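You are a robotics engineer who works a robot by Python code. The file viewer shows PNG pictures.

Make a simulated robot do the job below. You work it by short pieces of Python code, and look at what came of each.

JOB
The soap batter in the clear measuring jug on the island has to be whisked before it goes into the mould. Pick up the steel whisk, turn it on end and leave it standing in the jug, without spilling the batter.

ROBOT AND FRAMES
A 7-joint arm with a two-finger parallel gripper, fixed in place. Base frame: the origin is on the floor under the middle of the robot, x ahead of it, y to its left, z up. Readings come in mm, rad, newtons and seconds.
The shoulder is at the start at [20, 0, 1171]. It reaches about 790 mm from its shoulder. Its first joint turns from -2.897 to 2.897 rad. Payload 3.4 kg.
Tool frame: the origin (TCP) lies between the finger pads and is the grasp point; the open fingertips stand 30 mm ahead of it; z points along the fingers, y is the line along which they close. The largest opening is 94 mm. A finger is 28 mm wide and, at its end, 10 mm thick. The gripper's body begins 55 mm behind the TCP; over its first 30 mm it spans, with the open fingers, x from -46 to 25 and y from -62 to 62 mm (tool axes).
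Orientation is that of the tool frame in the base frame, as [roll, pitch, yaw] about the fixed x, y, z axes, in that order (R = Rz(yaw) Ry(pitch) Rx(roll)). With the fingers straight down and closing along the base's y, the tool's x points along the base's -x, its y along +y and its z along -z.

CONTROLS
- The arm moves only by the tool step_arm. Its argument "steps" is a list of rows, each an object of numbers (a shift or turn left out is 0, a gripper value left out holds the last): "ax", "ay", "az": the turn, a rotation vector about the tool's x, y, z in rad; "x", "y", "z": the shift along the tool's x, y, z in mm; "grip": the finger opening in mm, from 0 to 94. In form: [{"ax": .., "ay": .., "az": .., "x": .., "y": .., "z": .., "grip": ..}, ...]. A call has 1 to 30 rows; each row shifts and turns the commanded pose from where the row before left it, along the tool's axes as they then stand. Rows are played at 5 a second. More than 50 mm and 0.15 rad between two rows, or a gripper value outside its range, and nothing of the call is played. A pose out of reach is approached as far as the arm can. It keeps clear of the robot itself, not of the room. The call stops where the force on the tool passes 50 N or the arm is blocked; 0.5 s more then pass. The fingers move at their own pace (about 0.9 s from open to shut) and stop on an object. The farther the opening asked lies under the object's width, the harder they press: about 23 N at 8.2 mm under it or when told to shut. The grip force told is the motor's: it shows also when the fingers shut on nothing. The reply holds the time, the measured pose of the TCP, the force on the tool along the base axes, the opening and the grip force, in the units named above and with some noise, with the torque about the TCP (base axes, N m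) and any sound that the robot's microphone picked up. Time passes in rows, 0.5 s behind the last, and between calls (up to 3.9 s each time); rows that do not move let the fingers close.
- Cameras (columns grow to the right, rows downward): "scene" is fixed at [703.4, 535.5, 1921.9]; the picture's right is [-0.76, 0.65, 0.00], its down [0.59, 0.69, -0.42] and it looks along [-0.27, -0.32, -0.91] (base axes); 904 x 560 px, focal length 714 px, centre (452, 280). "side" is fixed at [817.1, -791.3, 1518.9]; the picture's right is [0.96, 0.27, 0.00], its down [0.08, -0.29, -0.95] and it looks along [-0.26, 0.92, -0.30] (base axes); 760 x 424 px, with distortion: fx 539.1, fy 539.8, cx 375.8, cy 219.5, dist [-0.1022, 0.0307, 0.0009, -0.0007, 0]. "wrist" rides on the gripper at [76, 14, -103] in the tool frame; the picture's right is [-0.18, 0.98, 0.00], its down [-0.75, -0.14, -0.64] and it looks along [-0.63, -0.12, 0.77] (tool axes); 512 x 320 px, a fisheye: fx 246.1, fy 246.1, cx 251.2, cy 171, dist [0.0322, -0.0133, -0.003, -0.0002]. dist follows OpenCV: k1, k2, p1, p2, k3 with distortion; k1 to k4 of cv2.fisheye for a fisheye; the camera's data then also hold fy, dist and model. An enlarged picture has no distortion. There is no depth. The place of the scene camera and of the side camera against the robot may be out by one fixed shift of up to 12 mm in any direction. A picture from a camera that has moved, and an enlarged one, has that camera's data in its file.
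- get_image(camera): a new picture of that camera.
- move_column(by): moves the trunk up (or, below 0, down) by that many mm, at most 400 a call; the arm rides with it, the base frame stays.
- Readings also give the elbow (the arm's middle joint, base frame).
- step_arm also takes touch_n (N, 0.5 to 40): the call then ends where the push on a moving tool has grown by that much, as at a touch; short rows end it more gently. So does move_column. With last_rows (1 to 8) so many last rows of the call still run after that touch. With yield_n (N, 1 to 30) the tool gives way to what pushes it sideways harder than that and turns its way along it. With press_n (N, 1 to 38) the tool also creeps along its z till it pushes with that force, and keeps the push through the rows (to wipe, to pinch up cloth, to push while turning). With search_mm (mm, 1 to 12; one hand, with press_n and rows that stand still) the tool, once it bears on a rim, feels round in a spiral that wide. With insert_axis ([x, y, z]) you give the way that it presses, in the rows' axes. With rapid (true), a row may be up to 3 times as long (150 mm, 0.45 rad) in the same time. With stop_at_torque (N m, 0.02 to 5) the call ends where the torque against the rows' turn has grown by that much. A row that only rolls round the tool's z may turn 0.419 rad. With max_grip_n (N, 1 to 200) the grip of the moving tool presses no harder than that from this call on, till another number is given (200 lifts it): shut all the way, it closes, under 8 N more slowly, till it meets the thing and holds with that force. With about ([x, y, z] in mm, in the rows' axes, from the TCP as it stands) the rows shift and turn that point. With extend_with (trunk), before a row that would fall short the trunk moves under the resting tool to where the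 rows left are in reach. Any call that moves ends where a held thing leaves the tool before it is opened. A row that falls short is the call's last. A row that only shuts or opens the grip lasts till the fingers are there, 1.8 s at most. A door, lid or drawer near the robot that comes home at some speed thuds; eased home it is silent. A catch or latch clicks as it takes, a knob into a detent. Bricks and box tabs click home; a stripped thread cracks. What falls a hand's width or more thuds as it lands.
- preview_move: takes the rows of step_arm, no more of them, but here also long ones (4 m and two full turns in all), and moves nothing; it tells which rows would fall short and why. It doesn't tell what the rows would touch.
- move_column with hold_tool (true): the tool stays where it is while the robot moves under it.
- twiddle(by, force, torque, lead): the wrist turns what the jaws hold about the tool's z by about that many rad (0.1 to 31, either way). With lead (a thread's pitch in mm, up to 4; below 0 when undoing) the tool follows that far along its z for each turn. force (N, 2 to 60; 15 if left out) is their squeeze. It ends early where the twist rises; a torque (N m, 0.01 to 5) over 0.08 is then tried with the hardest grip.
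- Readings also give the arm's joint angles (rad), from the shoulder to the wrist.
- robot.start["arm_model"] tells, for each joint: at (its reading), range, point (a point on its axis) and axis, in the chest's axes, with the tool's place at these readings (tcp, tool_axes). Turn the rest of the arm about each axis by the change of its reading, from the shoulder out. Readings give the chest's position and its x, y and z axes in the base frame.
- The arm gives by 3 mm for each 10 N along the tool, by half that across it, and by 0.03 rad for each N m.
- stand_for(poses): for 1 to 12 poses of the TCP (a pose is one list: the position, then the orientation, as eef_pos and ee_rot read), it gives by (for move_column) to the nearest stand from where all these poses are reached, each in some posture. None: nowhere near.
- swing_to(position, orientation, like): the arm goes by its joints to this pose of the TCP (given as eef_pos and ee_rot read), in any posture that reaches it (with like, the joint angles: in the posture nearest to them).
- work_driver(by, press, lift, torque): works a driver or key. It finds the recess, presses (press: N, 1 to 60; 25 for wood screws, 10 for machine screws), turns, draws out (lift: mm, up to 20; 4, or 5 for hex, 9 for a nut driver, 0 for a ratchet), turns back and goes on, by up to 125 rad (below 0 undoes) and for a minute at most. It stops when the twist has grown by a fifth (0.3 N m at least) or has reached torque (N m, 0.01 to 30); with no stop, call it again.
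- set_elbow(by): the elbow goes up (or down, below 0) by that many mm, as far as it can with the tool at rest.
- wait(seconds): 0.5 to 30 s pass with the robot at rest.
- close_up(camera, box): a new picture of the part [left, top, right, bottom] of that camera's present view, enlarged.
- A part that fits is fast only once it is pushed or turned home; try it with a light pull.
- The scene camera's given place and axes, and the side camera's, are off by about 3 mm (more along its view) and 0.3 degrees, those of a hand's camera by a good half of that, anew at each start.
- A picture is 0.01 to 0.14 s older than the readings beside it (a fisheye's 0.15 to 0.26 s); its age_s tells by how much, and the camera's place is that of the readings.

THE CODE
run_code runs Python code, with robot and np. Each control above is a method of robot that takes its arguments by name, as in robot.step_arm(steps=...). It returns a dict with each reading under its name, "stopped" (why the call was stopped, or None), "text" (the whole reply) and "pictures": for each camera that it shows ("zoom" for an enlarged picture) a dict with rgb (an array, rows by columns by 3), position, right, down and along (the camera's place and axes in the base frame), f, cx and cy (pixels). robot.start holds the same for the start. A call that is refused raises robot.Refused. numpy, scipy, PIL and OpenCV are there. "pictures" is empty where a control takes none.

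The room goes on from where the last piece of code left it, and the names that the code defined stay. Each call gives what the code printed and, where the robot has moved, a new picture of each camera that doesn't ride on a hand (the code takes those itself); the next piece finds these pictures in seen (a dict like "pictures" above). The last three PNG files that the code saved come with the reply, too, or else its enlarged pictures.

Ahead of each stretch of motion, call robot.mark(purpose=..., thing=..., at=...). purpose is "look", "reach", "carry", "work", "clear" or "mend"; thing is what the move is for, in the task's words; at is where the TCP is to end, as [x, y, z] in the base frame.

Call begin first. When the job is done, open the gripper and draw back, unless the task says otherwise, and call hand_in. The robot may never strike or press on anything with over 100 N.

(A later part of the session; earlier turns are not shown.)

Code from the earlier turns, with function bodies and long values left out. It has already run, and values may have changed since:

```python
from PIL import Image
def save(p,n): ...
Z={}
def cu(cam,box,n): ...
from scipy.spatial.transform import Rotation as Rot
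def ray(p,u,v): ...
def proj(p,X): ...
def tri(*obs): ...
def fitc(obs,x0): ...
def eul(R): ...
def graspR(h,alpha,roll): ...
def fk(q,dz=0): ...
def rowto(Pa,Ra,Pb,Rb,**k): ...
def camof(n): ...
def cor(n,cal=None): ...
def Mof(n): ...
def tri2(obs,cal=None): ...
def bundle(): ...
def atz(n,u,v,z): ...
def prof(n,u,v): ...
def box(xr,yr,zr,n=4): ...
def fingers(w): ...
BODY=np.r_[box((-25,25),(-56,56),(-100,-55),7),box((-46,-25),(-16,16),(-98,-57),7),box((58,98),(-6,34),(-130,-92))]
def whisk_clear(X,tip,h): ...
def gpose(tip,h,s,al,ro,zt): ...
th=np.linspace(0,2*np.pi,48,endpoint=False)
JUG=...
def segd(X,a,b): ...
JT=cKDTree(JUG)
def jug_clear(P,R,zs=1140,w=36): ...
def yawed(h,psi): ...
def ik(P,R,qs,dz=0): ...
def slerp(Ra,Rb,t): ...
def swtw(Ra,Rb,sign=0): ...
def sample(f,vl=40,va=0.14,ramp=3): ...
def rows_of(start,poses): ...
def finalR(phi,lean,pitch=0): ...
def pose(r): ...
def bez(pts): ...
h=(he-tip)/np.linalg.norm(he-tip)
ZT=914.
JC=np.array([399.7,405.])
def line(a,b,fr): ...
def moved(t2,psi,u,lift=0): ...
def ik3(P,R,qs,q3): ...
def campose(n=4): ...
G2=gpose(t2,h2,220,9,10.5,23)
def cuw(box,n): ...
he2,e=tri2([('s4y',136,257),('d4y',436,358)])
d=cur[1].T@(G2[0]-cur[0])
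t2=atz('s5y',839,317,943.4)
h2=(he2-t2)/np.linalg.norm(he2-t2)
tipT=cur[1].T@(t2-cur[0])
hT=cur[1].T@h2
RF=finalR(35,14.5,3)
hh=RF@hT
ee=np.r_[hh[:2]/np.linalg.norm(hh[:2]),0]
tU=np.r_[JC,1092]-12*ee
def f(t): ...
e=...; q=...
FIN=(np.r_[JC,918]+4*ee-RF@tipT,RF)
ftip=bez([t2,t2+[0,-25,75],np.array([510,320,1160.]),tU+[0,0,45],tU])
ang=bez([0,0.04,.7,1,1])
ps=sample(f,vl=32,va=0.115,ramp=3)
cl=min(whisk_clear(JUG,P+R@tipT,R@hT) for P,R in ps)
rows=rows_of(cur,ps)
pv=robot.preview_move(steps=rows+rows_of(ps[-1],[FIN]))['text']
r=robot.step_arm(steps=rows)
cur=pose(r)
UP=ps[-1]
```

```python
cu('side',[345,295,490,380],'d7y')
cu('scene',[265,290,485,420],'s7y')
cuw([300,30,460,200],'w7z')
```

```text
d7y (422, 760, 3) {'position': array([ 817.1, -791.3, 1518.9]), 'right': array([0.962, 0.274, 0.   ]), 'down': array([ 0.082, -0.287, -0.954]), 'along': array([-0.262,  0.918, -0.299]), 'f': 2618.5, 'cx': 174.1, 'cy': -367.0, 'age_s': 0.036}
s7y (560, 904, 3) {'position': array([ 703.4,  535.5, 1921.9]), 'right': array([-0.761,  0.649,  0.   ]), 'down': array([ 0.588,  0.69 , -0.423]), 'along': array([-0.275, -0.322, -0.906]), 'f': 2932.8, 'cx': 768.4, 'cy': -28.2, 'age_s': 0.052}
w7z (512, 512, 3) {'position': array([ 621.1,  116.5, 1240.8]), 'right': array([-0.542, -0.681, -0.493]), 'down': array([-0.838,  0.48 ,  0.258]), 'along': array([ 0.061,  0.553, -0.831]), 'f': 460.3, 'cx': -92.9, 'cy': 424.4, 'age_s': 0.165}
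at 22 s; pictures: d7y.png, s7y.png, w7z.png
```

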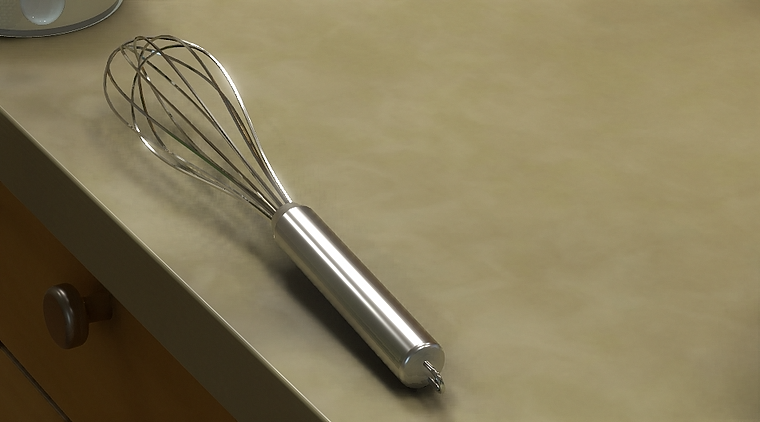

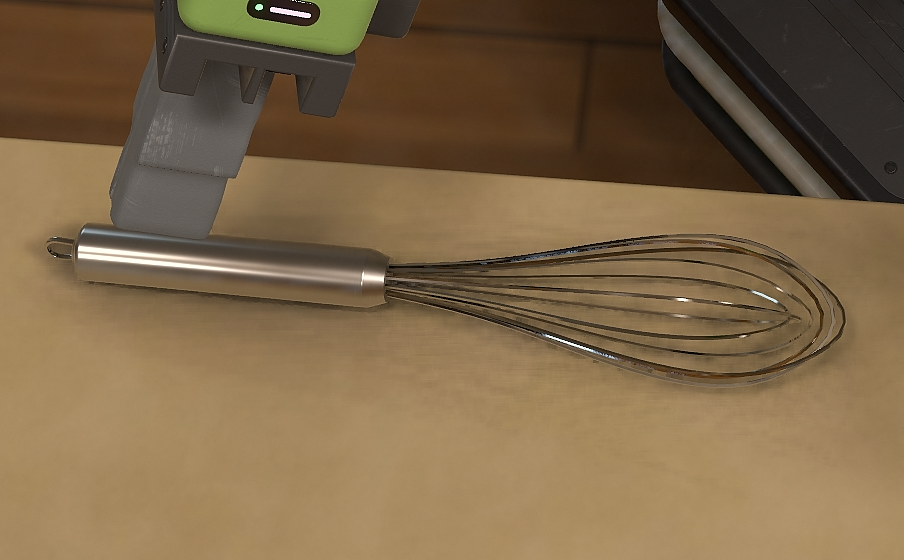

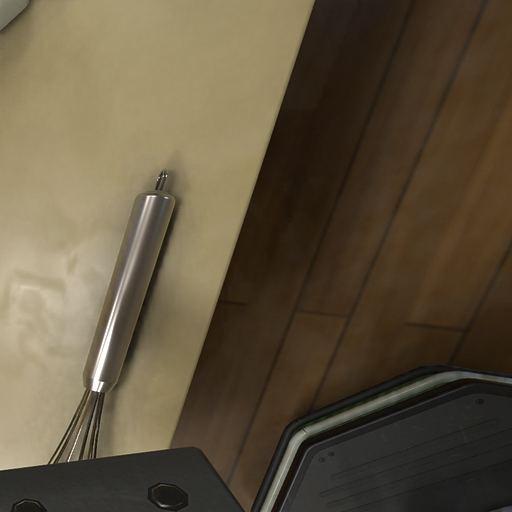

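```python
he3,e=tri2([('s7y',73,250),('d7y',427,368)]);print(he3,e)
print(tri2([('s7y',47,246),('d7y',441,386),('w7z',165,171)]))
nk3,e=tri2([('s7y',388,281),('d7y',285,214),('w7z',97,386)]);print(nk3,e)
t3=atz('s7y',845,319,943.4);h3=(he3-t3)/np.linalg.norm(he3-t3);print(t3,h3,np.linalg.norm(he3-t3),t3+163*h3)
for s in(184,190):
  for ro in(2,4,6,8,10):
    for al in np.arange(2,30,1.):
        P,R=gpose(t3,h3,s,al,ro,20);zmin=(fingers(30)@R.T+P)[:,2].min();zt=20-(zmin-ZT-1)/(-R[2,2]);P,R=gpose(t3,h3,s,al,ro,zt)
        if np.linalg.norm(P-205*R[:,2]-[21,1,1170])<576.5:
            print(s,ro,al,'zt',round(zt,1),'depths',round(30-zt+14*np.tan(np.radians(al)),1),round(30-zt-14*np.tan(np.radians(al)),1),robot.preview_move(steps=rows_of(cur,[(P,R)]))['text']);break
for s in(184,187,190):
  G=gpose(t3,h3,s,9,8,18);tipT=G[1].T@(t3-G[0]);hT=G[1].T@h3
  for phi in(30,38,46):
    for pit in(3,9,14):
        RF=finalR(phi,15.5 if pit==9 else 14.5,pit);hh=RF@hT;e=hh[:2]/np.linalg.norm(hh[:2]);P=np.r_[JC+e*6,918]-RF@tipT
        q,er=ik(P,RF,np.array([-.8,.5,0,1.9,0,-.8,-2.7]))
        print(s,phi,pit,q.round(2),[JT.query(X@RF.T+P)[0].min().round() for X in(BODY,fingers(20),fingers(50))],robot.stand_for(poses=[list(P)+eul(RF)])['by'])
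```

```text
[670.841 102.488 926.668] [ 0.644  0.073 -0.056 -0.644 -0.073  0.056]
(array([677.154,  94.505, 924.703]), array([ 0.486, -0.077,  0.019,  0.149,  0.086,  0.093, -0.636, -0.009,
       -0.112]))
[593.333 186.492 935.138] [ 0.455  1.384 -0.538 -1.547  0.222  0.987  1.092 -1.606 -0.449]
[482.357 305.319 943.4  ] [ 0.679 -0.731 -0.06 ] 277.3922428408569 [593.113 186.133 933.568]
184 2 22.0 zt 17.4 depths 18.3 7.0 every row is in reach
184 4 17.0 zt 17.3 depths 17.0 8.4 every row is in reach
184 6 12.0 zt 17.2 depths 15.8 9.9 every row is in reach
184 8 8.0 zt 17.1 depths 14.9 10.9 every row is in reach
184 10 4.0 zt 17.0 depths 14.0 12.1 every row is in reach
190 2 24.0 zt 18.1 depths 18.2 5.7 every row is in reach
190 4 18.0 zt 17.9 depths 16.7 7.6 every row is in reach
190 6 14.0 zt 17.9 depths 15.5 8.6 every row is in reach
190 8 9.0 zt 17.7 depths 14.5 10.1 every row is in reach
190 10 6.0 zt 17.8 depths 13.7 10.7 every row is in reach
184 30 3 [-0.14  1.63  1.56  1.98  1.47 -1.69 -3.  ] [np.float64(3.0), np.float64(13.0), np.float64(16.0)] 0.0
184 30 9 [-0.11  1.71  1.53  2.04  1.47 -1.88 -3.  ] [np.float64(13.0), np.float64(13.0), np.float64(15.0)] 0.0
184 30 14 [-0.11  1.74  1.49  2.05  1.46 -2.01 -3.  ] [np.float64(24.0), np.float64(14.0), np.float64(16.0)] -100.0
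184 38 3 [-0.4   1.02  0.55  2.06  0.35 -1.5  -3.  ] [np.float64(3.0), np.float64(13.0), np.float64(16.0)] 0.0
184 38 9 [-0.49  1.04  0.38  2.11  0.2  -1.71 -3.  ] [np.float64(13.0), np.float64(13.0), np.float64(14.0)] 0.0
184 38 14 [-0.47  1.11  0.43  2.14  0.27 -1.88 -3.  ] [np.float64(24.0), np.float64(14.0), np.float64(15.0)] 0.0
184 46 3 [-0.86  1.07 -0.    1.99  1.12 -1.5  -1.78] [np.float64(3.0), np.float64(13.0), np.float64(16.0)] 0.0
184 46 9 [-0.75  1.02 -0.    2.08  0.42 -1.7  -2.45] [np.float64(13.0), np.float64(13.0), np.float64(13.0)] 0.0
184 46 14 [-0.73  1.06 -0.    2.11  0.26 -1.86 -2.62] [np.float64(24.0), np.float64(14.0), np.float64(13.0)] 0.0
187 30 3 [-0.13  1.62  1.56  1.99  1.47 -1.68 -3.  ] [np.float64(3.0), np.float64(16.0), np.float64(18.0)] 0.0
187 30 9 [-0.11  1.7   1.54  2.04  1.47 -1.88 -3.  ] [np.float64(15.0), np.float64(16.0), np.float64(18.0)] 0.0
187 30 14 [-0.11  1.74  1.5   2.06  1.47 -2.01 -3.  ] [np.float64(24.0), np.float64(17.0), np.float64(19.0)] -100.0
187 38 3 [-0.4   1.01  0.55  2.06  0.35 -1.5  -3.  ] [np.float64(3.0), np.float64(16.0), np.float64(19.0)] 0.0
187 38 9 [-0.49  1.03  0.38  2.12  0.19 -1.71 -3.  ] [np.float64(15.0), np.float64(16.0), np.float64(17.0)] 0.0
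187 38 14 [-0.47  1.1   0.43  2.15  0.27 -1.88 -3.  ] [np.float64(24.0), np.float64(17.0), np.float64(18.0)] 0.0
187 46 3 [-0.87  1.08 -0.    1.98  1.22 -1.5  -1.67] [np.float64(3.0), np.float64(16.0), np.float64(19.0)] 0.0
187 46 9 [-0.75  1.01 -0.    2.08  0.43 -1.69 -2.44] [np.float64(15.0), np.float64(16.0), np.float64(16.0)] 0.0
187 46 14 [-0.73  1.06 -0.    2.11  0.27 -1.85 -2.61] [np.float64(24.0), np.float64(17.0), np.float64(16.0)] 0.0
190 30 3 [-1.24  1.21 -0.31  2.01  1.47 -0.97 -1.13] [np.float64(3.0), np.float64(19.0), np.float64(21.0)] 0.0
190 30 9 [-0.11  1.7   1.54  2.05  1.47 -1.87 -3.  ] [np.float64(15.0), np.float64(19.0), np.float64(20.0)] 0.0
190 30 14 [-0.11  1.74  1.5   2.06  1.47 -2.01 -3.  ] [np.float64(25.0), np.float64(20.0), np.float64(21.0)] 0.0
190 38 3 [-0.4   1.    0.55  2.07  0.35 -1.49 -3.  ] [np.float64(3.0), np.float64(19.0), np.float64(21.0)] 0.0
190 38 9 [-0.49  1.02  0.38  2.12  0.19 -1.7  -3.  ] [np.float64(15.0), np.float64(19.0), np.float64(20.0)] 0.0
190 38 14 [-0.46  1.09  0.44  2.15  0.27 -1.87 -3.  ] [np.float64(25.0), np.float64(20.0), np.float64(20.0)] 0.0
190 46 3 [-0.88  1.1  -0.    1.97  1.35 -1.5  -1.54] [np.float64(3.0), np.float64(19.0), np.float64(21.0)] 0.0
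190 46 9 [-0.75  1.01 -0.    2.08  0.44 -1.69 -2.42] [np.float64(15.0), np.float64(19.0), np.float64(19.0)] 0.0
190 46 14 [-0.72  1.05 -0.    2.12  0.28 -1.85 -2.6 ] [np.float64(25.0), np.float64(20.0), np.float64(19.0)] 0.0
at 22 s; pictures: scene, side
```

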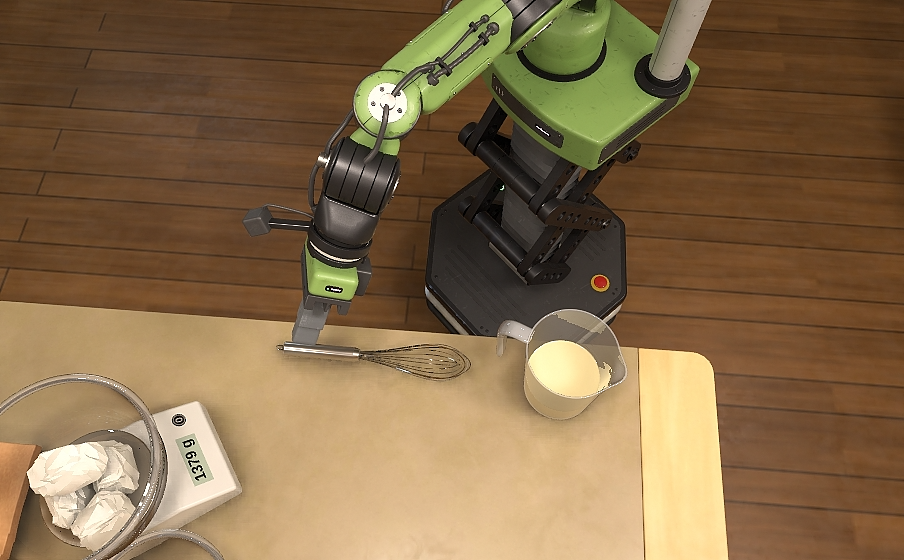

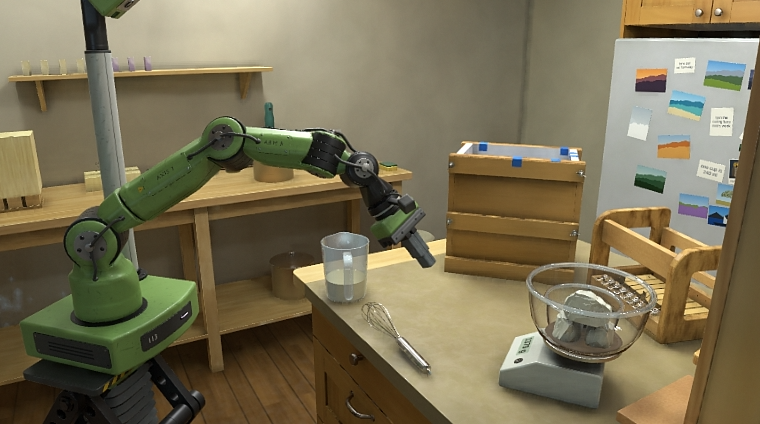

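```python
h3=yawed(h,np.degrees(np.arctan2(h3[1],h3[0])))
G3=gpose(t3,h3,186,6,10,17.5)
A3=(G3[0]-12*G3[1][:,2],G3[1])
fp=bez([cur[0],cur[0]+[-15,-10,-60],A3[0]-50*G3[1][:,2],A3[0]]);ang=bez([0,.5,1,1])
ps=sample(lambda t:(fp(t),slerp(cur[1],G3[1],float(ang(t)))),vl=26,va=0.11,ramp=4)
print([round(np.linalg.norm(P-205*R[:,2]-[21,1,1170])) for P,R in ps+[G3]])
rows=rows_of(cur,ps);rows[0]['grip']=33
pv=robot.preview_move(steps=rows+rows_of(A3,[G3]))['text'];print(len(rows),pv);assert pv.startswith('every')
robot.mark(purpose='mend',thing='steel whisk',at=[float(v) for v in G3[0]])
r=robot.step_arm(steps=rows);print(r['text']);cur=pose(r);print(cur[1].T@(G3[0]-cur[0]),Rot.from_matrix(G3[1].T@cur[1]).as_rotvec())
cuw([160,50,340,230],'w8z')
cu('side',[350,310,475,380],'d8y')
cu('scene',[265,300,415,393],'s8y')
```

```text
[536, 538, 541, 546, 551, 556, 561, 565, 568, 570, 571, 573]
11 every row is in reach
time: 24.4
eef_pos: [604.9, 167.2, 961.1]
ee_rot: [-2.965, -0.039, -0.841]
force: [-0.7, -0.7, 0.4]
wrist_torque: [0.01, 0.0, -0.01]
gripper_width: 33.0
grip_force: 0.0
joint angles: [-0.25, 1.332, -0.185, 0.56, -0.461, 1.026, -1.66]
elbow: [334.1, 74.3, 1218.8]
joints allow a turn about the tool's z of: [5.585, -1.396]
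trunk travel left (down, up): [-291.0, 95.0]
chest position: [2.8, 1.3, 1170.7]
chest axes: [[1.0, 0.0, -0.0022], [0.0, 1.0, -0.0013], [0.0022, 0.0013, 1.0]]
[-0.213  0.977 12.516] [0.002 0.001 0.001]
w8z (512, 512, 3) {'position': array([ 629.6,   90.6, 1061.8]), 'right': array([-0.838, -0.514, -0.182]), 'down': array([-0.502,  0.597,  0.626]), 'along': array([-0.213,  0.616, -0.758]), 'f': 618.3, 'cx': 259.5, 'cy': 349.3, 'age_s': 0.172}
d8y (422, 760, 3) {'position': array([ 817.1, -791.3, 1518.9]), 'right': array([0.962, 0.274, 0.   ]), 'down': array([ 0.082, -0.287, -0.954]), 'along': array([-0.262,  0.918, -0.299]), 'f': 3176.8, 'cx': 160.4, 'cy': -534.1, 'age_s': 0.043}
s8y (560, 904, 3) {'position': array([ 703.4,  535.5, 1921.9]), 'right': array([-0.761,  0.649,  0.   ]), 'down': array([ 0.588,  0.69 , -0.423]), 'along': array([-0.275, -0.322, -0.906]), 'f': 4297.7, 'cx': 1126.4, 'cy': -120.4, 'age_s': 0.025}
at 24 s; pictures: scene, side, w8z.png, d8y.png, s8y.png
```

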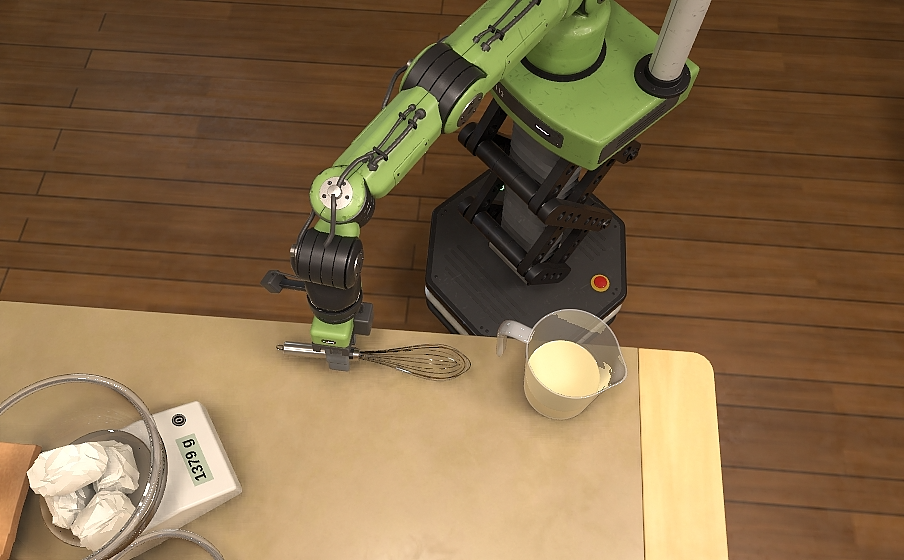

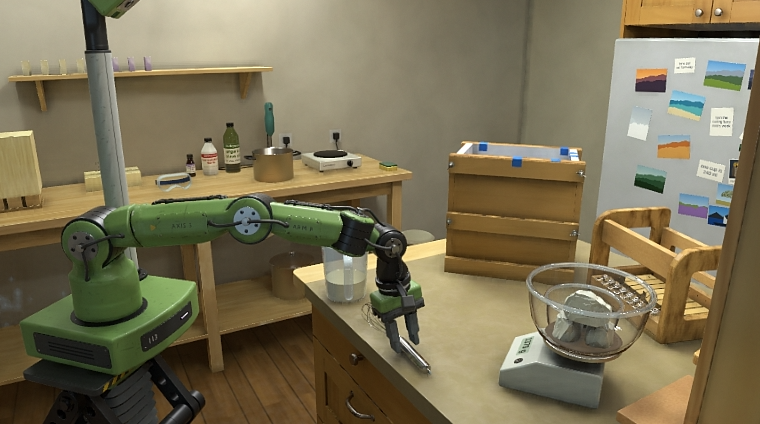

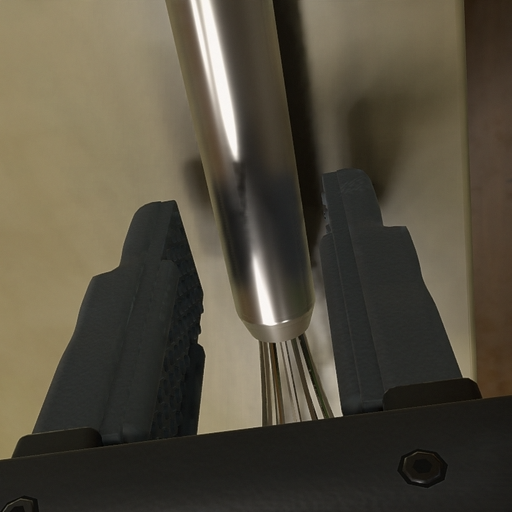

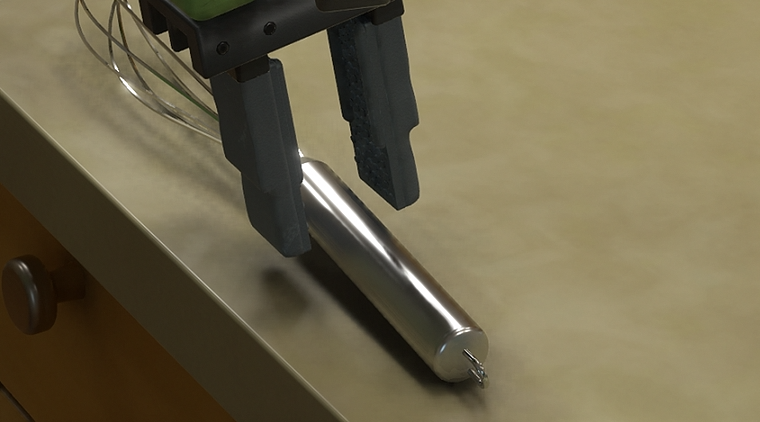

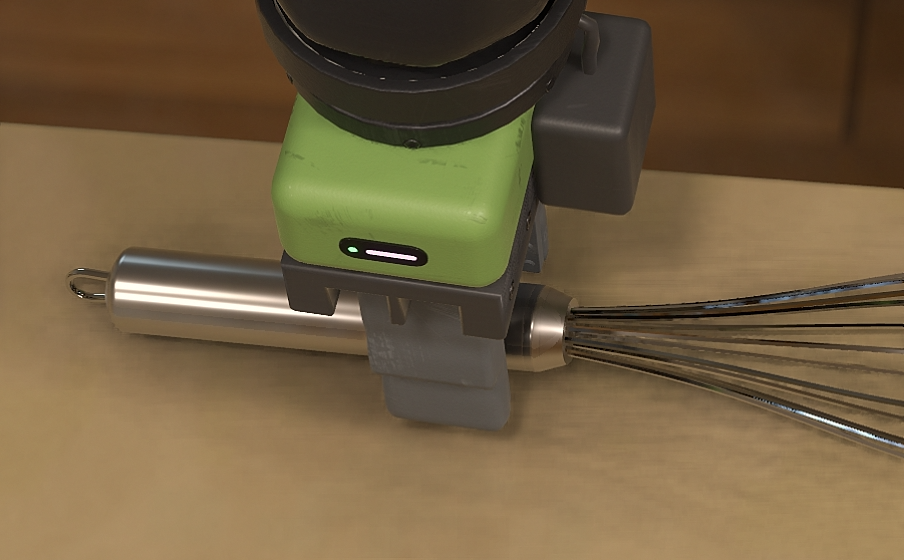

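```python
r=robot.step_arm(steps=[dict(y=.4,z=4),dict(y=.4,z=4),dict(z=2.5),dict(z=1.5),dict(z=1.0)],touch_n=3);print(r['text'])
r=robot.step_arm(steps=[dict(grip=0)]);print(r['text']);cur=pose(r);GR3=cur
cuw([160,50,340,230],'w9a')
if r['gripper_width']>17:
    tg=(cur[0]+[-2,-2,20],cur[1])
    r=robot.step_arm(steps=rows_of(cur,line(cur,tg,[.15,.45,.8,1]))+[{},{},{}]);print(r['text']);cur=pose(r)
cuw([160,50,340,230],'w9b')
cu('side',[340,280,490,380],'d9y')
```

```text
time: 26.1
eef_pos: [607.0, 166.3, 948.8]
ee_rot: [-2.965, -0.041, -0.839]
force: [1.3, -0.8, 1.3]
wrist_torque: [-0.02, 0.03, 0.01]
gripper_width: 32.9
grip_force: 0.0
joint angles: [-0.248, 1.365, -0.176, 0.527, -0.445, 1.028, -1.67]
elbow: [335.4, 71.6, 1202.8]
joints allow a turn about the tool's z of: [5.585, -1.396]
trunk travel left (down, up): [-291.0, 95.0]
chest position: [2.9, 1.1, 1170.7]
chest axes: [[1.0, 0.0, -0.0022], [0.0, 1.0, -0.0011], [0.0022, 0.0011, 1.0]]
stopped in row 5: the force on the tool changed by as much as was asked; the commanded pose now lies on the row's line, as far along as the tool got
time: 26.8
eef_pos: [606.5, 166.6, 948.4]
ee_rot: [-2.966, -0.041, -0.839]
force: [-0.9, -1.1, 0.4]
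mean force: [0.67, -0.71, 1.26]
wrist_torque: [0.03, 0.03, -0.01]
gripper_width: 19.2
grip_force: 22.8
joint angles: [-0.25, 1.367, -0.176, 0.525, -0.445, 1.03, -1.67]
elbow: [334.2, 72.5, 1204.5]
joints allow a turn about the tool's z of: [5.585, -1.396]
trunk travel left (down, up): [-291.0, 95.0]
chest position: [2.8, 1.2, 1170.7]
chest axes: [[1.0, 0.0, -0.0021], [0.0, 1.0, -0.0012], [0.0021, 0.0012, 1.0]]
w9a (512, 512, 3) {'position': array([ 630.8,   93.4, 1050. ]), 'right': array([-0.839, -0.514, -0.179]), 'down': array([-0.5  ,  0.597,  0.627]), 'along': array([-0.215,  0.616, -0.758]), 'f': 618.3, 'cx': 259.5, 'cy': 349.3, 'age_s': 0.166}
time: 28.3
eef_pos: [603.7, 166.2, 968.9]
ee_rot: [-2.966, -0.041, -0.839]
force: [0.2, 0.5, -0.1]
mean force: [0.12, 0.37, -0.94]
wrist_torque: [-0.05, 0.0, -0.01]
gripper_width: 19.2
grip_force: 22.6
joint angles: [-0.251, 1.306, -0.192, 0.583, -0.475, 1.028, -1.653]
elbow: [332.1, 71.7, 1221.3]
joints allow a turn about the tool's z of: [5.585, -1.571]
trunk travel left (down, up): [-291.0, 95.0]
chest position: [3.0, 1.3, 1170.7]
chest axes: [[1.0, 0.0, -0.0023], [0.0, 1.0, -0.0013], [0.0023, 0.0013, 1.0]]
w9b (512, 512, 3) {'position': array([ 628.7,   91.1, 1070.5]), 'right': array([-0.84 , -0.513, -0.179]), 'down': array([-0.499,  0.598,  0.627]), 'along': array([-0.215,  0.616, -0.758]), 'f': 618.3, 'cx': 259.5, 'cy': 349.3, 'age_s': 0.173}
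d9y (422, 760, 3) {'position': array([ 817.1, -791.3, 1518.9]), 'right': array([0.962, 0.274, 0.   ]), 'down': array([ 0.082, -0.287, -0.954]), 'along': array([-0.262,  0.918, -0.299]), 'f': 2231.0, 'cx': 214.9, 'cy': -250.4, 'age_s': 0.044}
at 28 s; pictures: scene, side, w9a.png, w9b.png, d9y.png
```

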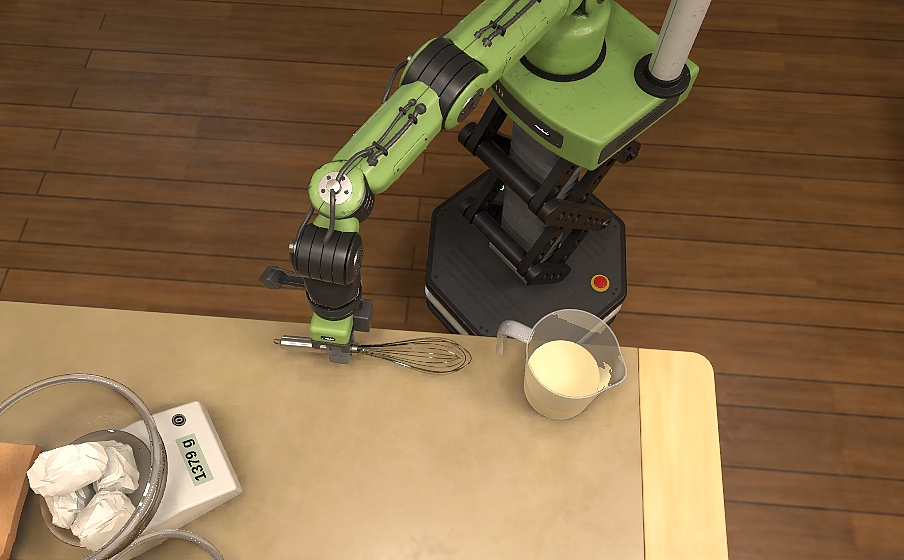

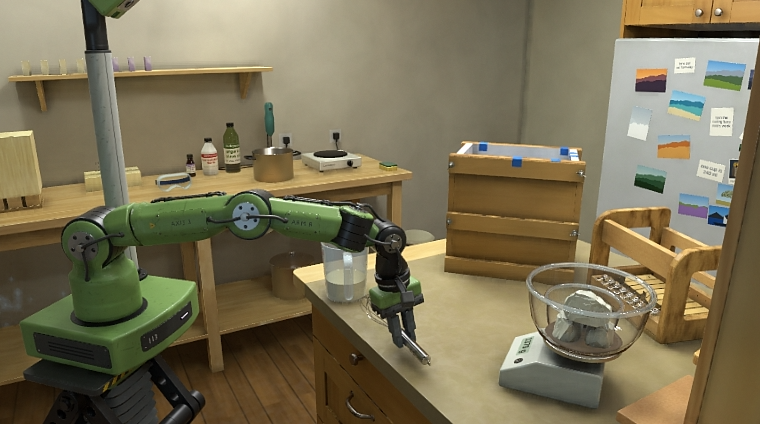

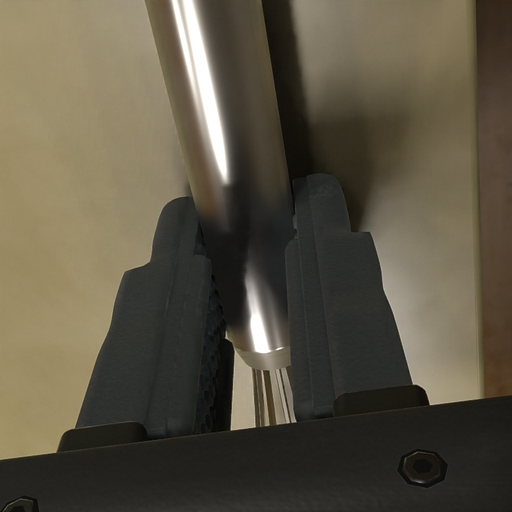

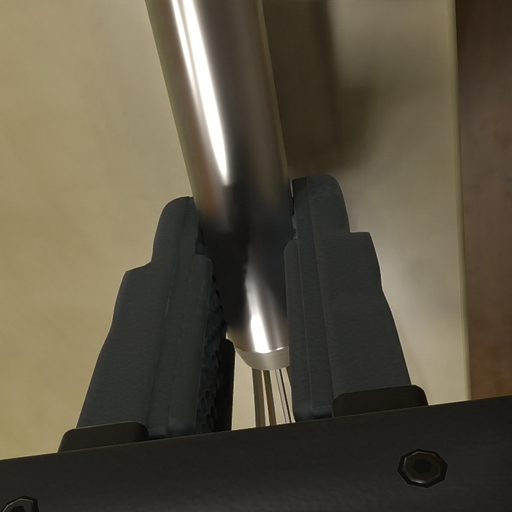

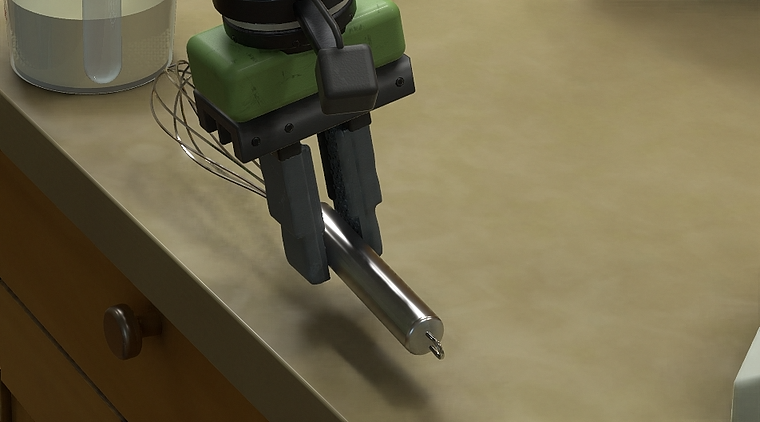

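```python
Pg=np.array([606.6,166.8,948.6])
tipT=GR3[1].T@(t3-Pg);hT=GR3[1].T@h3;tipT[1]=0;hT[1]=0;print(tipT,hT)
RF=finalR(44,14.5,10.5);hh=RF@hT;ee=np.r_[hh[:2]/np.linalg.norm(hh[:2]),0];print(hh,np.degrees(np.arccos(hh[2])),ee)
ta=cur[0]+cur[1]@tipT;tU=np.r_[JC,1088]-12*ee
ftip=bez([ta,ta+[0,-15,65],np.array([505,325,1155.]),tU+[0,0,45],tU]);ang=bez([0,0.08,.7,1,1])
ps=sample(f,vl=22,va=0.09,ramp=4)
cl=min(whisk_clear(JUG,P+R@tipT,R@hT) for P,R in ps);print(cl,[round(np.linalg.norm(P-205*R[:,2]-[21,1,1170])) for P,R in ps])
FIN=(np.r_[JC,917]+6*ee-RF@tipT,RF);print(FIN[0],[JT.query(X@RF.T+FIN[0])[0].min().round() for X in(BODY,fingers(20),fingers(50))])
rows=rows_of(cur,ps)
pv=robot.preview_move(steps=rows+rows_of(ps[-1],[FIN,(FIN[0]-50*RF[:,2]+[0,0,20],RF)]))['text'];print(len(rows),pv);assert pv.startswith('every') and cl>27
robot.mark(purpose='carry',thing='steel whisk',at=[float(v) for v in FIN[0]])
r=robot.step_arm(steps=rows);print(r['text']);cur=pose(r);UP=ps[-1];print(cur[0]-UP[0],Rot.from_matrix(RF.T@cur[1]).as_rotvec())
cuw([160,50,340,230],'wAz')
cu('side',[270,95,450,310],'dAy')
cu('scene',[450,220,670,430],'sAy')
```

```text
[-186.131    0.      -2.372] [0.994 0.    0.107]
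[ 0.122 -0.228  0.966] 14.99464553482027 [ 0.473 -0.881  0.   ]
31.649685506229385 [569, 567, 563, 558, 552, 545, 538, 530, 521, 512, 502, 492, 481, 470, 459, 448, 436, 423, 411, 399, 386, 373, 361, 349, 340, 334, 331, 330]
[ 412.964  344.996 1094.617] [np.float64(25.0), np.float64(17.0), np.float64(17.0)]
28 every row is in reach
time: 34.4
eef_pos: [404.6, 360.7, 1267.9]
ee_rot: [-0.932, -1.257, -1.423]
force: [-0.3, -0.2, -0.9]
wrist_torque: [-0.03, -0.01, 0.01]
gripper_width: 19.2
grip_force: 22.7
joint angles: [-1.257, 0.552, -0.702, 2.197, -0.199, -1.281, -2.712]
elbow: [98.5, 172.6, 1430.0]
joints allow a turn about the tool's z of: [6.283, -1.222]
trunk travel left (down, up): [-291.0, 95.0]
chest position: [1.1, 2.3, 1170.7]
chest axes: [[1.0, 0.0, -0.001], [0.0, 1.0, -0.0018], [0.001, 0.0018, 1.0]]
[ 0.142 -0.16   2.283] [-0.004  0.003  0.001]
wAz (512, 512, 3) {'position': array([ 345.3,  259.9, 1317.6]), 'right': array([ 0.679, -0.602, -0.42 ]), 'down': array([-0.592, -0.11 , -0.799]), 'along': array([ 0.435,  0.791, -0.431]), 'f': 618.3, 'cx': 259.5, 'cy': 349.3, 'age_s': 0.167}
dAy (422, 760, 3) {'position': array([ 817.1, -791.3, 1518.9]), 'right': array([0.962, 0.274, 0.   ]), 'down': array([ 0.082, -0.287, -0.954]), 'along': array([-0.262,  0.918, -0.299]), 'f': 1049.8, 'cx': 411.0, 'cy': 244.4, 'age_s': 0.038}
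sAy (560, 904, 3) {'position': array([ 703.4,  535.5, 1921.9]), 'right': array([-0.761,  0.649,  0.   ]), 'down': array([ 0.588,  0.69 , -0.423]), 'along': array([-0.275, -0.322, -0.906]), 'f': 1903.3, 'cx': 164.0, 'cy': 160.0, 'age_s': 0.054}
at 34 s; pictures: scene, side, wAz.png, dAy.png, sAy.png
```

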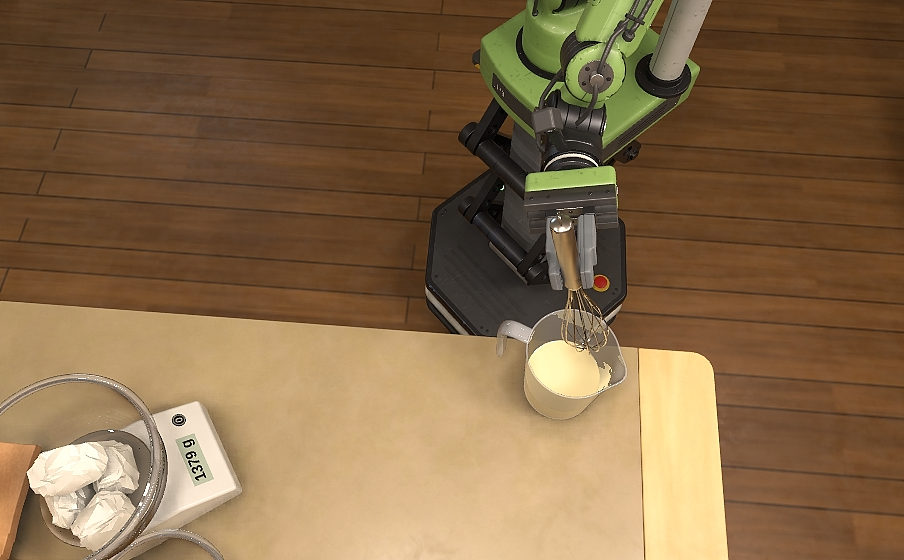

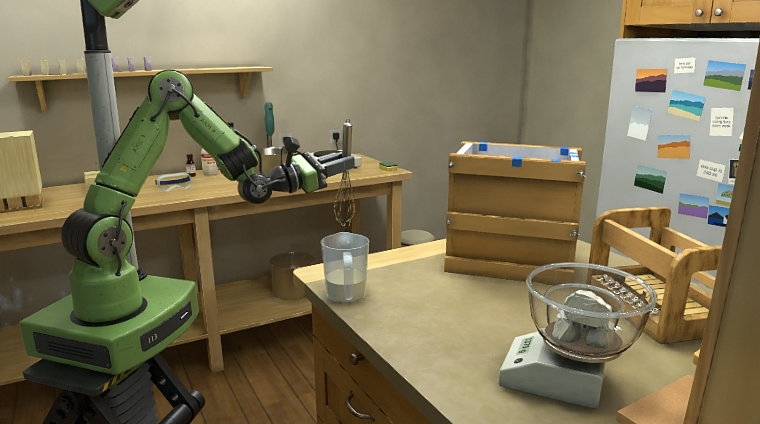

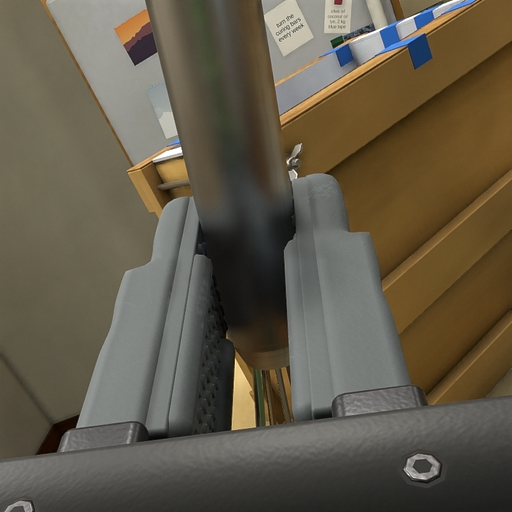

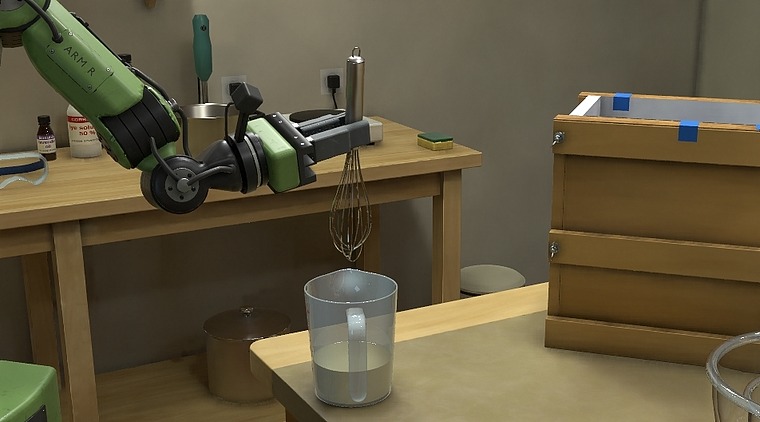

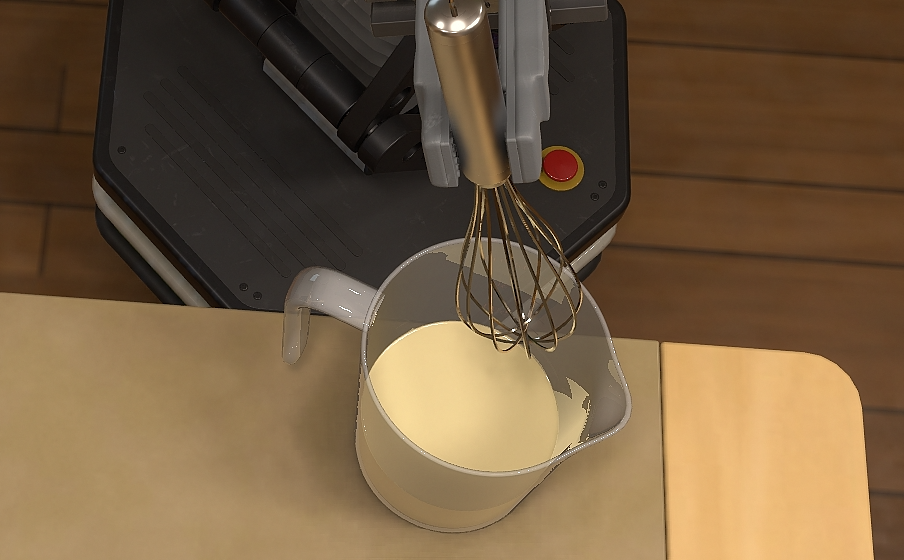

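```python
import cv2
def overlay(n,tp,hh,extra=True):
    im=np.ascontiguousarray(Z[n]['rgb'].astype('uint8')).copy();c=cor(n)
    for s in(0,50,163,276):
        u=proj(c,tp+hh*s);cv2.circle(im,tuple(int(round(v)) for v in u),3,(255,0,0),1)
    if extra:
        for a in th:
            u=proj(c,np.r_[JC+58.6*np.array([np.cos(a),np.sin(a)]),1059.6]);cv2.circle(im,tuple(int(round(v)) for v in u),1,(0,255,0),-1)
    Image.fromarray(im).save(n+'.png')
cu('side',[300,160,390,255],'dBy');cu('scene',[520,270,650,400],'sBy')
tp=cur[0]+cur[1]@tipT;hh=cur[1]@hT;print(tp,tp+50*hh,hh)
overlay('dBy',tp,hh);overlay('sBy',tp,hh)
```

```text
dBy (422, 760, 3) {'position': array([ 817.1, -791.3, 1518.9]), 'right': array([0.962, 0.274, 0.   ]), 'down': array([ 0.082, -0.287, -0.954]), 'along': array([-0.262,  0.918, -0.299]), 'f': 2387.9, 'cx': 516.6, 'cy': 264.2, 'age_s': 0.038}
sBy (560, 904, 3) {'position': array([ 703.4,  535.5, 1921.9]), 'right': array([-0.761,  0.649,  0.   ]), 'down': array([ 0.588,  0.69 , -0.423]), 'along': array([-0.275, -0.322, -0.906]), 'f': 3074.5, 'cx': -120.9, 'cy': 43.1, 'age_s': 0.054}
[ 394.454  415.916 1090.421] [ 400.507  404.364 1138.69 ] [ 0.121 -0.231  0.965]
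at 34 s; pictures: dBy.png, sBy.png
```

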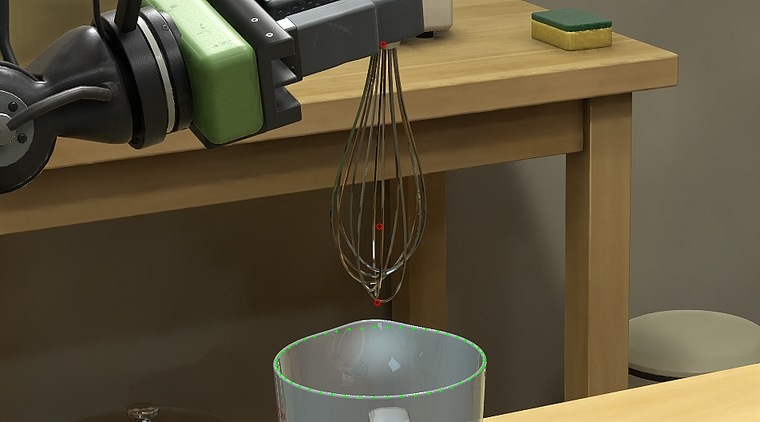

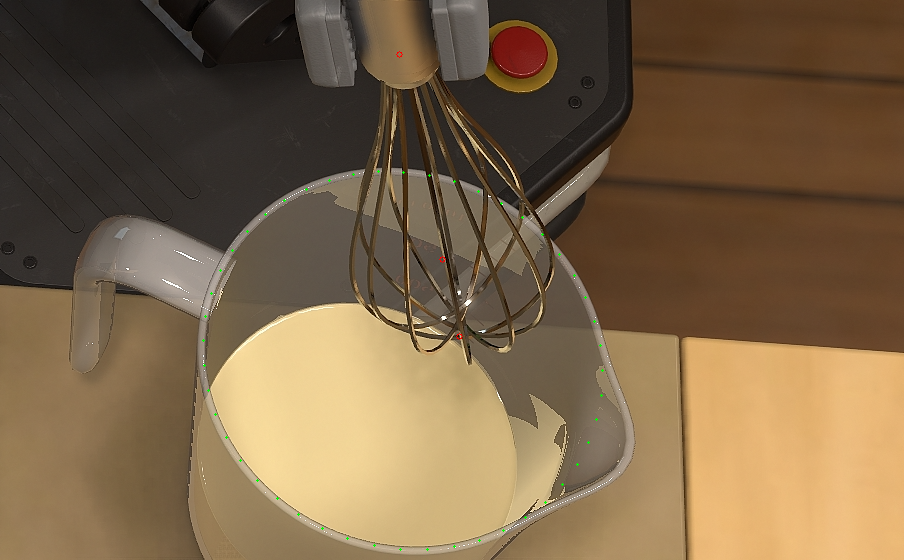

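```python
tipT=tipT+np.array([0,-2.0,0]);hT=hT+np.array([0,2/186,0])
robot.mark(purpose='carry',thing='steel whisk',at=[float(v) for v in FIN[0]])
r=robot.move_column(by=-118);print(r['text']);cur=pose(r)
tp=cur[0]+cur[1]@tipT;print(tp)
assert not r['stopped']
tb=np.r_[JC,924]+5.5*ee
fp=bez([tp,tp+(tb-tp)*[.6,.6,.4],tb+[0,0,12],tb])
pts=[fp(t) for t in np.linspace(0,1,12)[1:]]+[tb-[0,0,1.2*k] for k in range(1,10)]
rows=rows_of(cur,[(p-cur[1]@tipT,cur[1]) for p in pts])
pv=robot.preview_move(steps=rows)['text'];print(pv);assert pv.startswith('every')
r=robot.step_arm(steps=rows,touch_n=2.0);print(r['text']);cur=pose(r)
tp=cur[0]+cur[1]@tipT;hh=cur[1]@hT;print(tp,hh)
cu('side',[270,170,420,312],'dCy');cu('scene',[470,270,660,430],'sCy');cuw([110,10,400,260],'wCy')
```

```text
time: 36.4
eef_pos: [404.4, 360.6, 1151.2]
ee_rot: [-0.932, -1.257, -1.423]
force: [0.2, 0.3, -1.2]
wrist_torque: [0.01, 0.01, 0.02]
gripper_width: 19.2
grip_force: 23.1
joint angles: [-1.276, 0.557, -0.721, 2.199, -0.182, -1.281, -2.684]
elbow: [94.9, 177.9, 1314.6]
trunk travel left (down, up): [-173.0, 213.0]
chest position: [1.0, 1.1, 1053.7]
chest axes: [[1.0, 0.0, -0.001], [0.0, 1.0, -0.0017], [0.001, 0.0017, 1.0]]
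[392.85  417.151 974.217]
every row is in reach
time: 40.4
eef_pos: [412.8, 345.3, 1096.3]
ee_rot: [-0.933, -1.257, -1.421]
force: [-0.1, 0.2, -1.2]
wrist_torque: [0.0, -0.01, -0.01]
gripper_width: 19.2
grip_force: 23.3
joint angles: [-1.449, 1.061, -1.337, 2.236, -0.846, -1.494, -2.662]
elbow: [88.5, 277.9, 1204.3]
joints allow a turn about the tool's z of: [5.76, -0.349]
trunk travel left (down, up): [-173.0, 213.0]
chest position: [1.1, 1.4, 1053.7]
chest axes: [[1.0, 0.0, -0.001], [0.0, 1.0, -0.002], [0.001, 0.002, 1.0]]
stopped in row 17: the force on the tool changed by as much as was asked; the commanded pose now lies on the row's line, as far along as the tool got
[401.136 401.831 919.318] [ 0.129 -0.238  0.963]
dCy (422, 760, 3) {'position': array([ 817.1, -791.3, 1518.9]), 'right': array([0.962, 0.274, 0.   ]), 'down': array([ 0.082, -0.287, -0.954]), 'along': array([-0.262,  0.918, -0.299]), 'f': 1593.4, 'cx': 471.6, 'cy': 146.7, 'age_s': 0.049}
sCy (560, 904, 3) {'position': array([ 703.4,  535.5, 1921.9]), 'right': array([-0.761,  0.649,  0.   ]), 'down': array([ 0.588,  0.69 , -0.423]), 'along': array([-0.275, -0.322, -0.906]), 'f': 2498.0, 'cx': 56.5, 'cy': 35.0, 'age_s': 0.031}
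wCy (512, 512, 3) {'position': array([ 353.3,  242.8, 1146.4]), 'right': array([ 0.68 , -0.602, -0.42 ]), 'down': array([-0.591, -0.11 , -0.799]), 'along': array([ 0.435,  0.791, -0.43 ]), 'f': 324.5, 'cx': 246.9, 'cy': 329.6, 'age_s': 0.177}
at 40 s; pictures: scene, side, dCy.png, sCy.png, wCy.png
```

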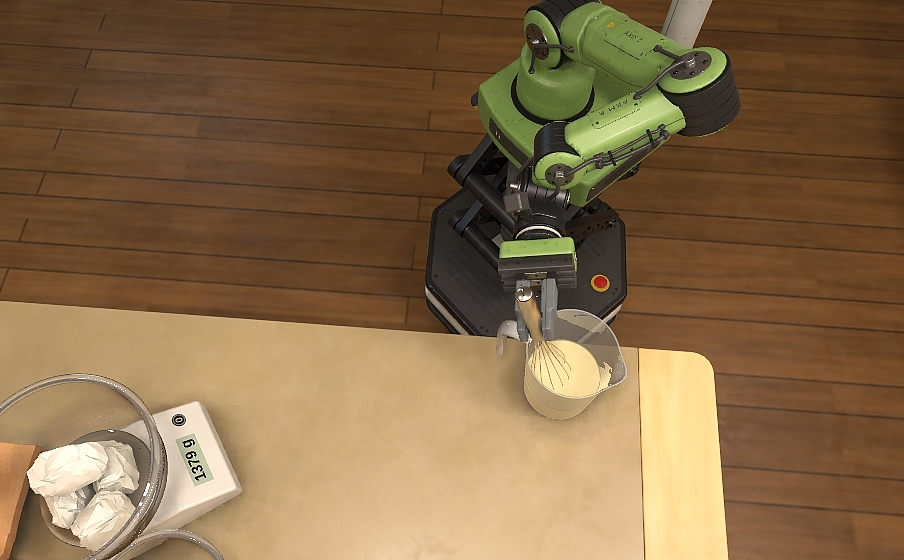

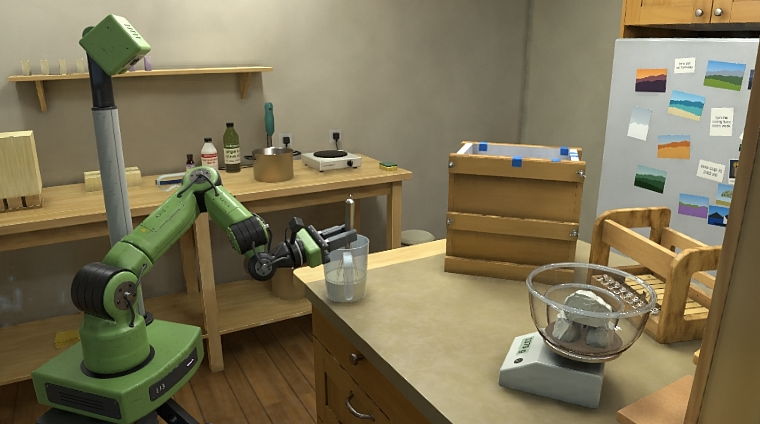

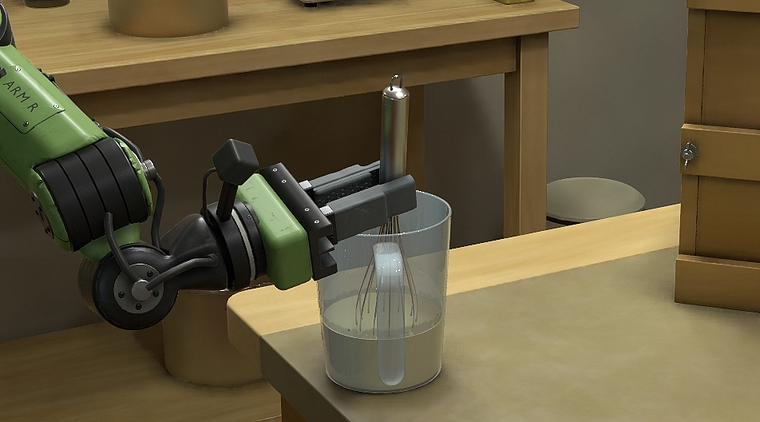

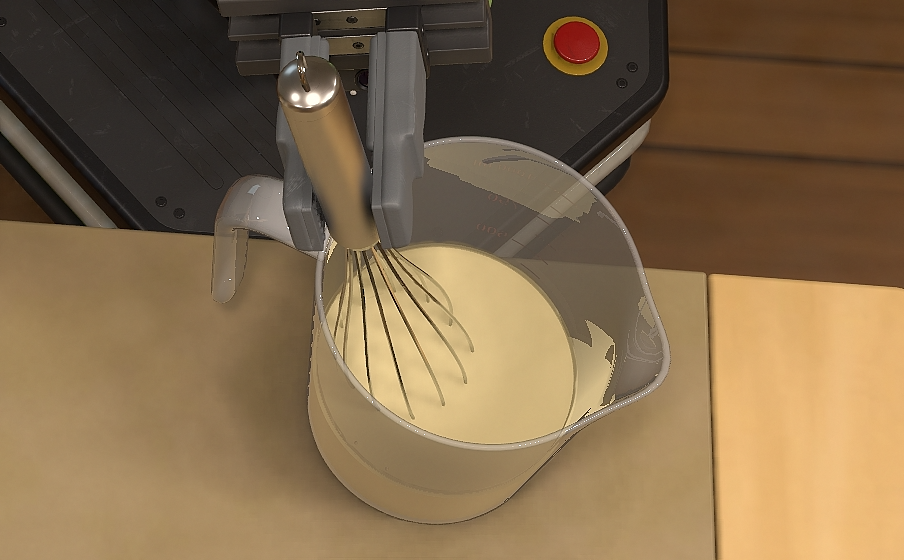

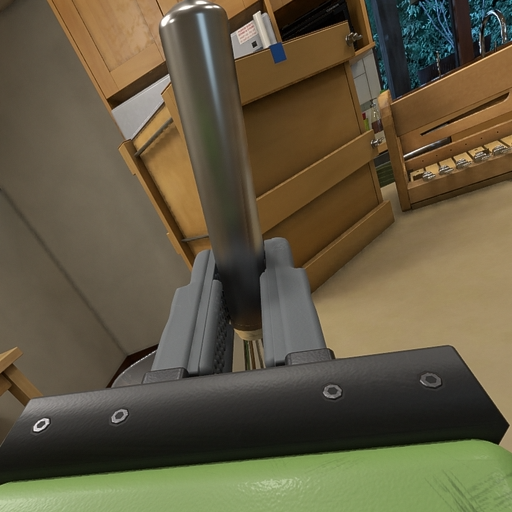

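```python
print([JT.query(fingers(w)@cur[1].T+cur[0])[0].min().round() for w in(20,40,56,70)])
OUT=(cur[0]-60*cur[1][:,2]+[0,0,70],cur[1])
robot.mark(purpose='clear',thing='steel whisk',at=[float(v) for v in cur[0]])
r=robot.step_arm(steps=[dict(grip=g) for g in(23,27,32,40,54)]);print(r['text']);cur=pose(r)
cu('side',[270,170,420,312],'dDy');cu('scene',[470,270,660,430],'sDy');cuw([110,10,400,260],'wDy')
```

```text
[np.float64(19.0), np.float64(19.0), np.float64(18.0), np.float64(18.0)]
time: 42.7
eef_pos: [414.7, 344.1, 1096.5]
ee_rot: [-0.934, -1.258, -1.411]
force: [-0.5, 0.1, -0.2]
mean force: [0.03, 0.0, -0.15]
wrist_torque: [0.01, -0.01, 0.01]
gripper_width: 54.3
grip_force: 0.0
joint angles: [-1.466, 1.101, -1.377, 2.234, -0.813, -1.499, -2.574]
elbow: [84.3, 285.1, 1193.7]
joints allow a turn about the tool's z of: [5.585, -0.349]
trunk travel left (down, up): [-173.0, 213.0]
chest position: [1.0, 1.4, 1053.7]
chest axes: [[1.0, 0.0, -0.001], [0.0, 1.0, -0.002], [0.001, 0.002, 1.0]]
dDy (422, 760, 3) {'position': array([ 817.1, -791.3, 1518.9]), 'right': array([0.962, 0.274, 0.   ]), 'down': array([ 0.082, -0.287, -0.954]), 'along': array([-0.262,  0.918, -0.299]), 'f': 1593.4, 'cx': 471.6, 'cy': 146.7, 'age_s': 0.039}
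sDy (560, 904, 3) {'position': array([ 703.4,  535.5, 1921.9]), 'right': array([-0.761,  0.649,  0.   ]), 'down': array([ 0.588,  0.69 , -0.423]), 'along': array([-0.275, -0.322, -0.906]), 'f': 2498.0, 'cx': 56.5, 'cy': 35.0, 'age_s': 0.051}
wDy (512, 512, 3) {'position': array([ 356. ,  241.9, 1144.5]), 'right': array([ 0.685, -0.594, -0.42 ]), 'down': array([-0.59 , -0.115, -0.799]), 'along': array([ 0.427,  0.796, -0.429]), 'f': 324.5, 'cx': 246.9, 'cy': 329.6, 'age_s': 0.173}
at 43 s; pictures: scene, side, dDy.png, sDy.png, wDy.png
```

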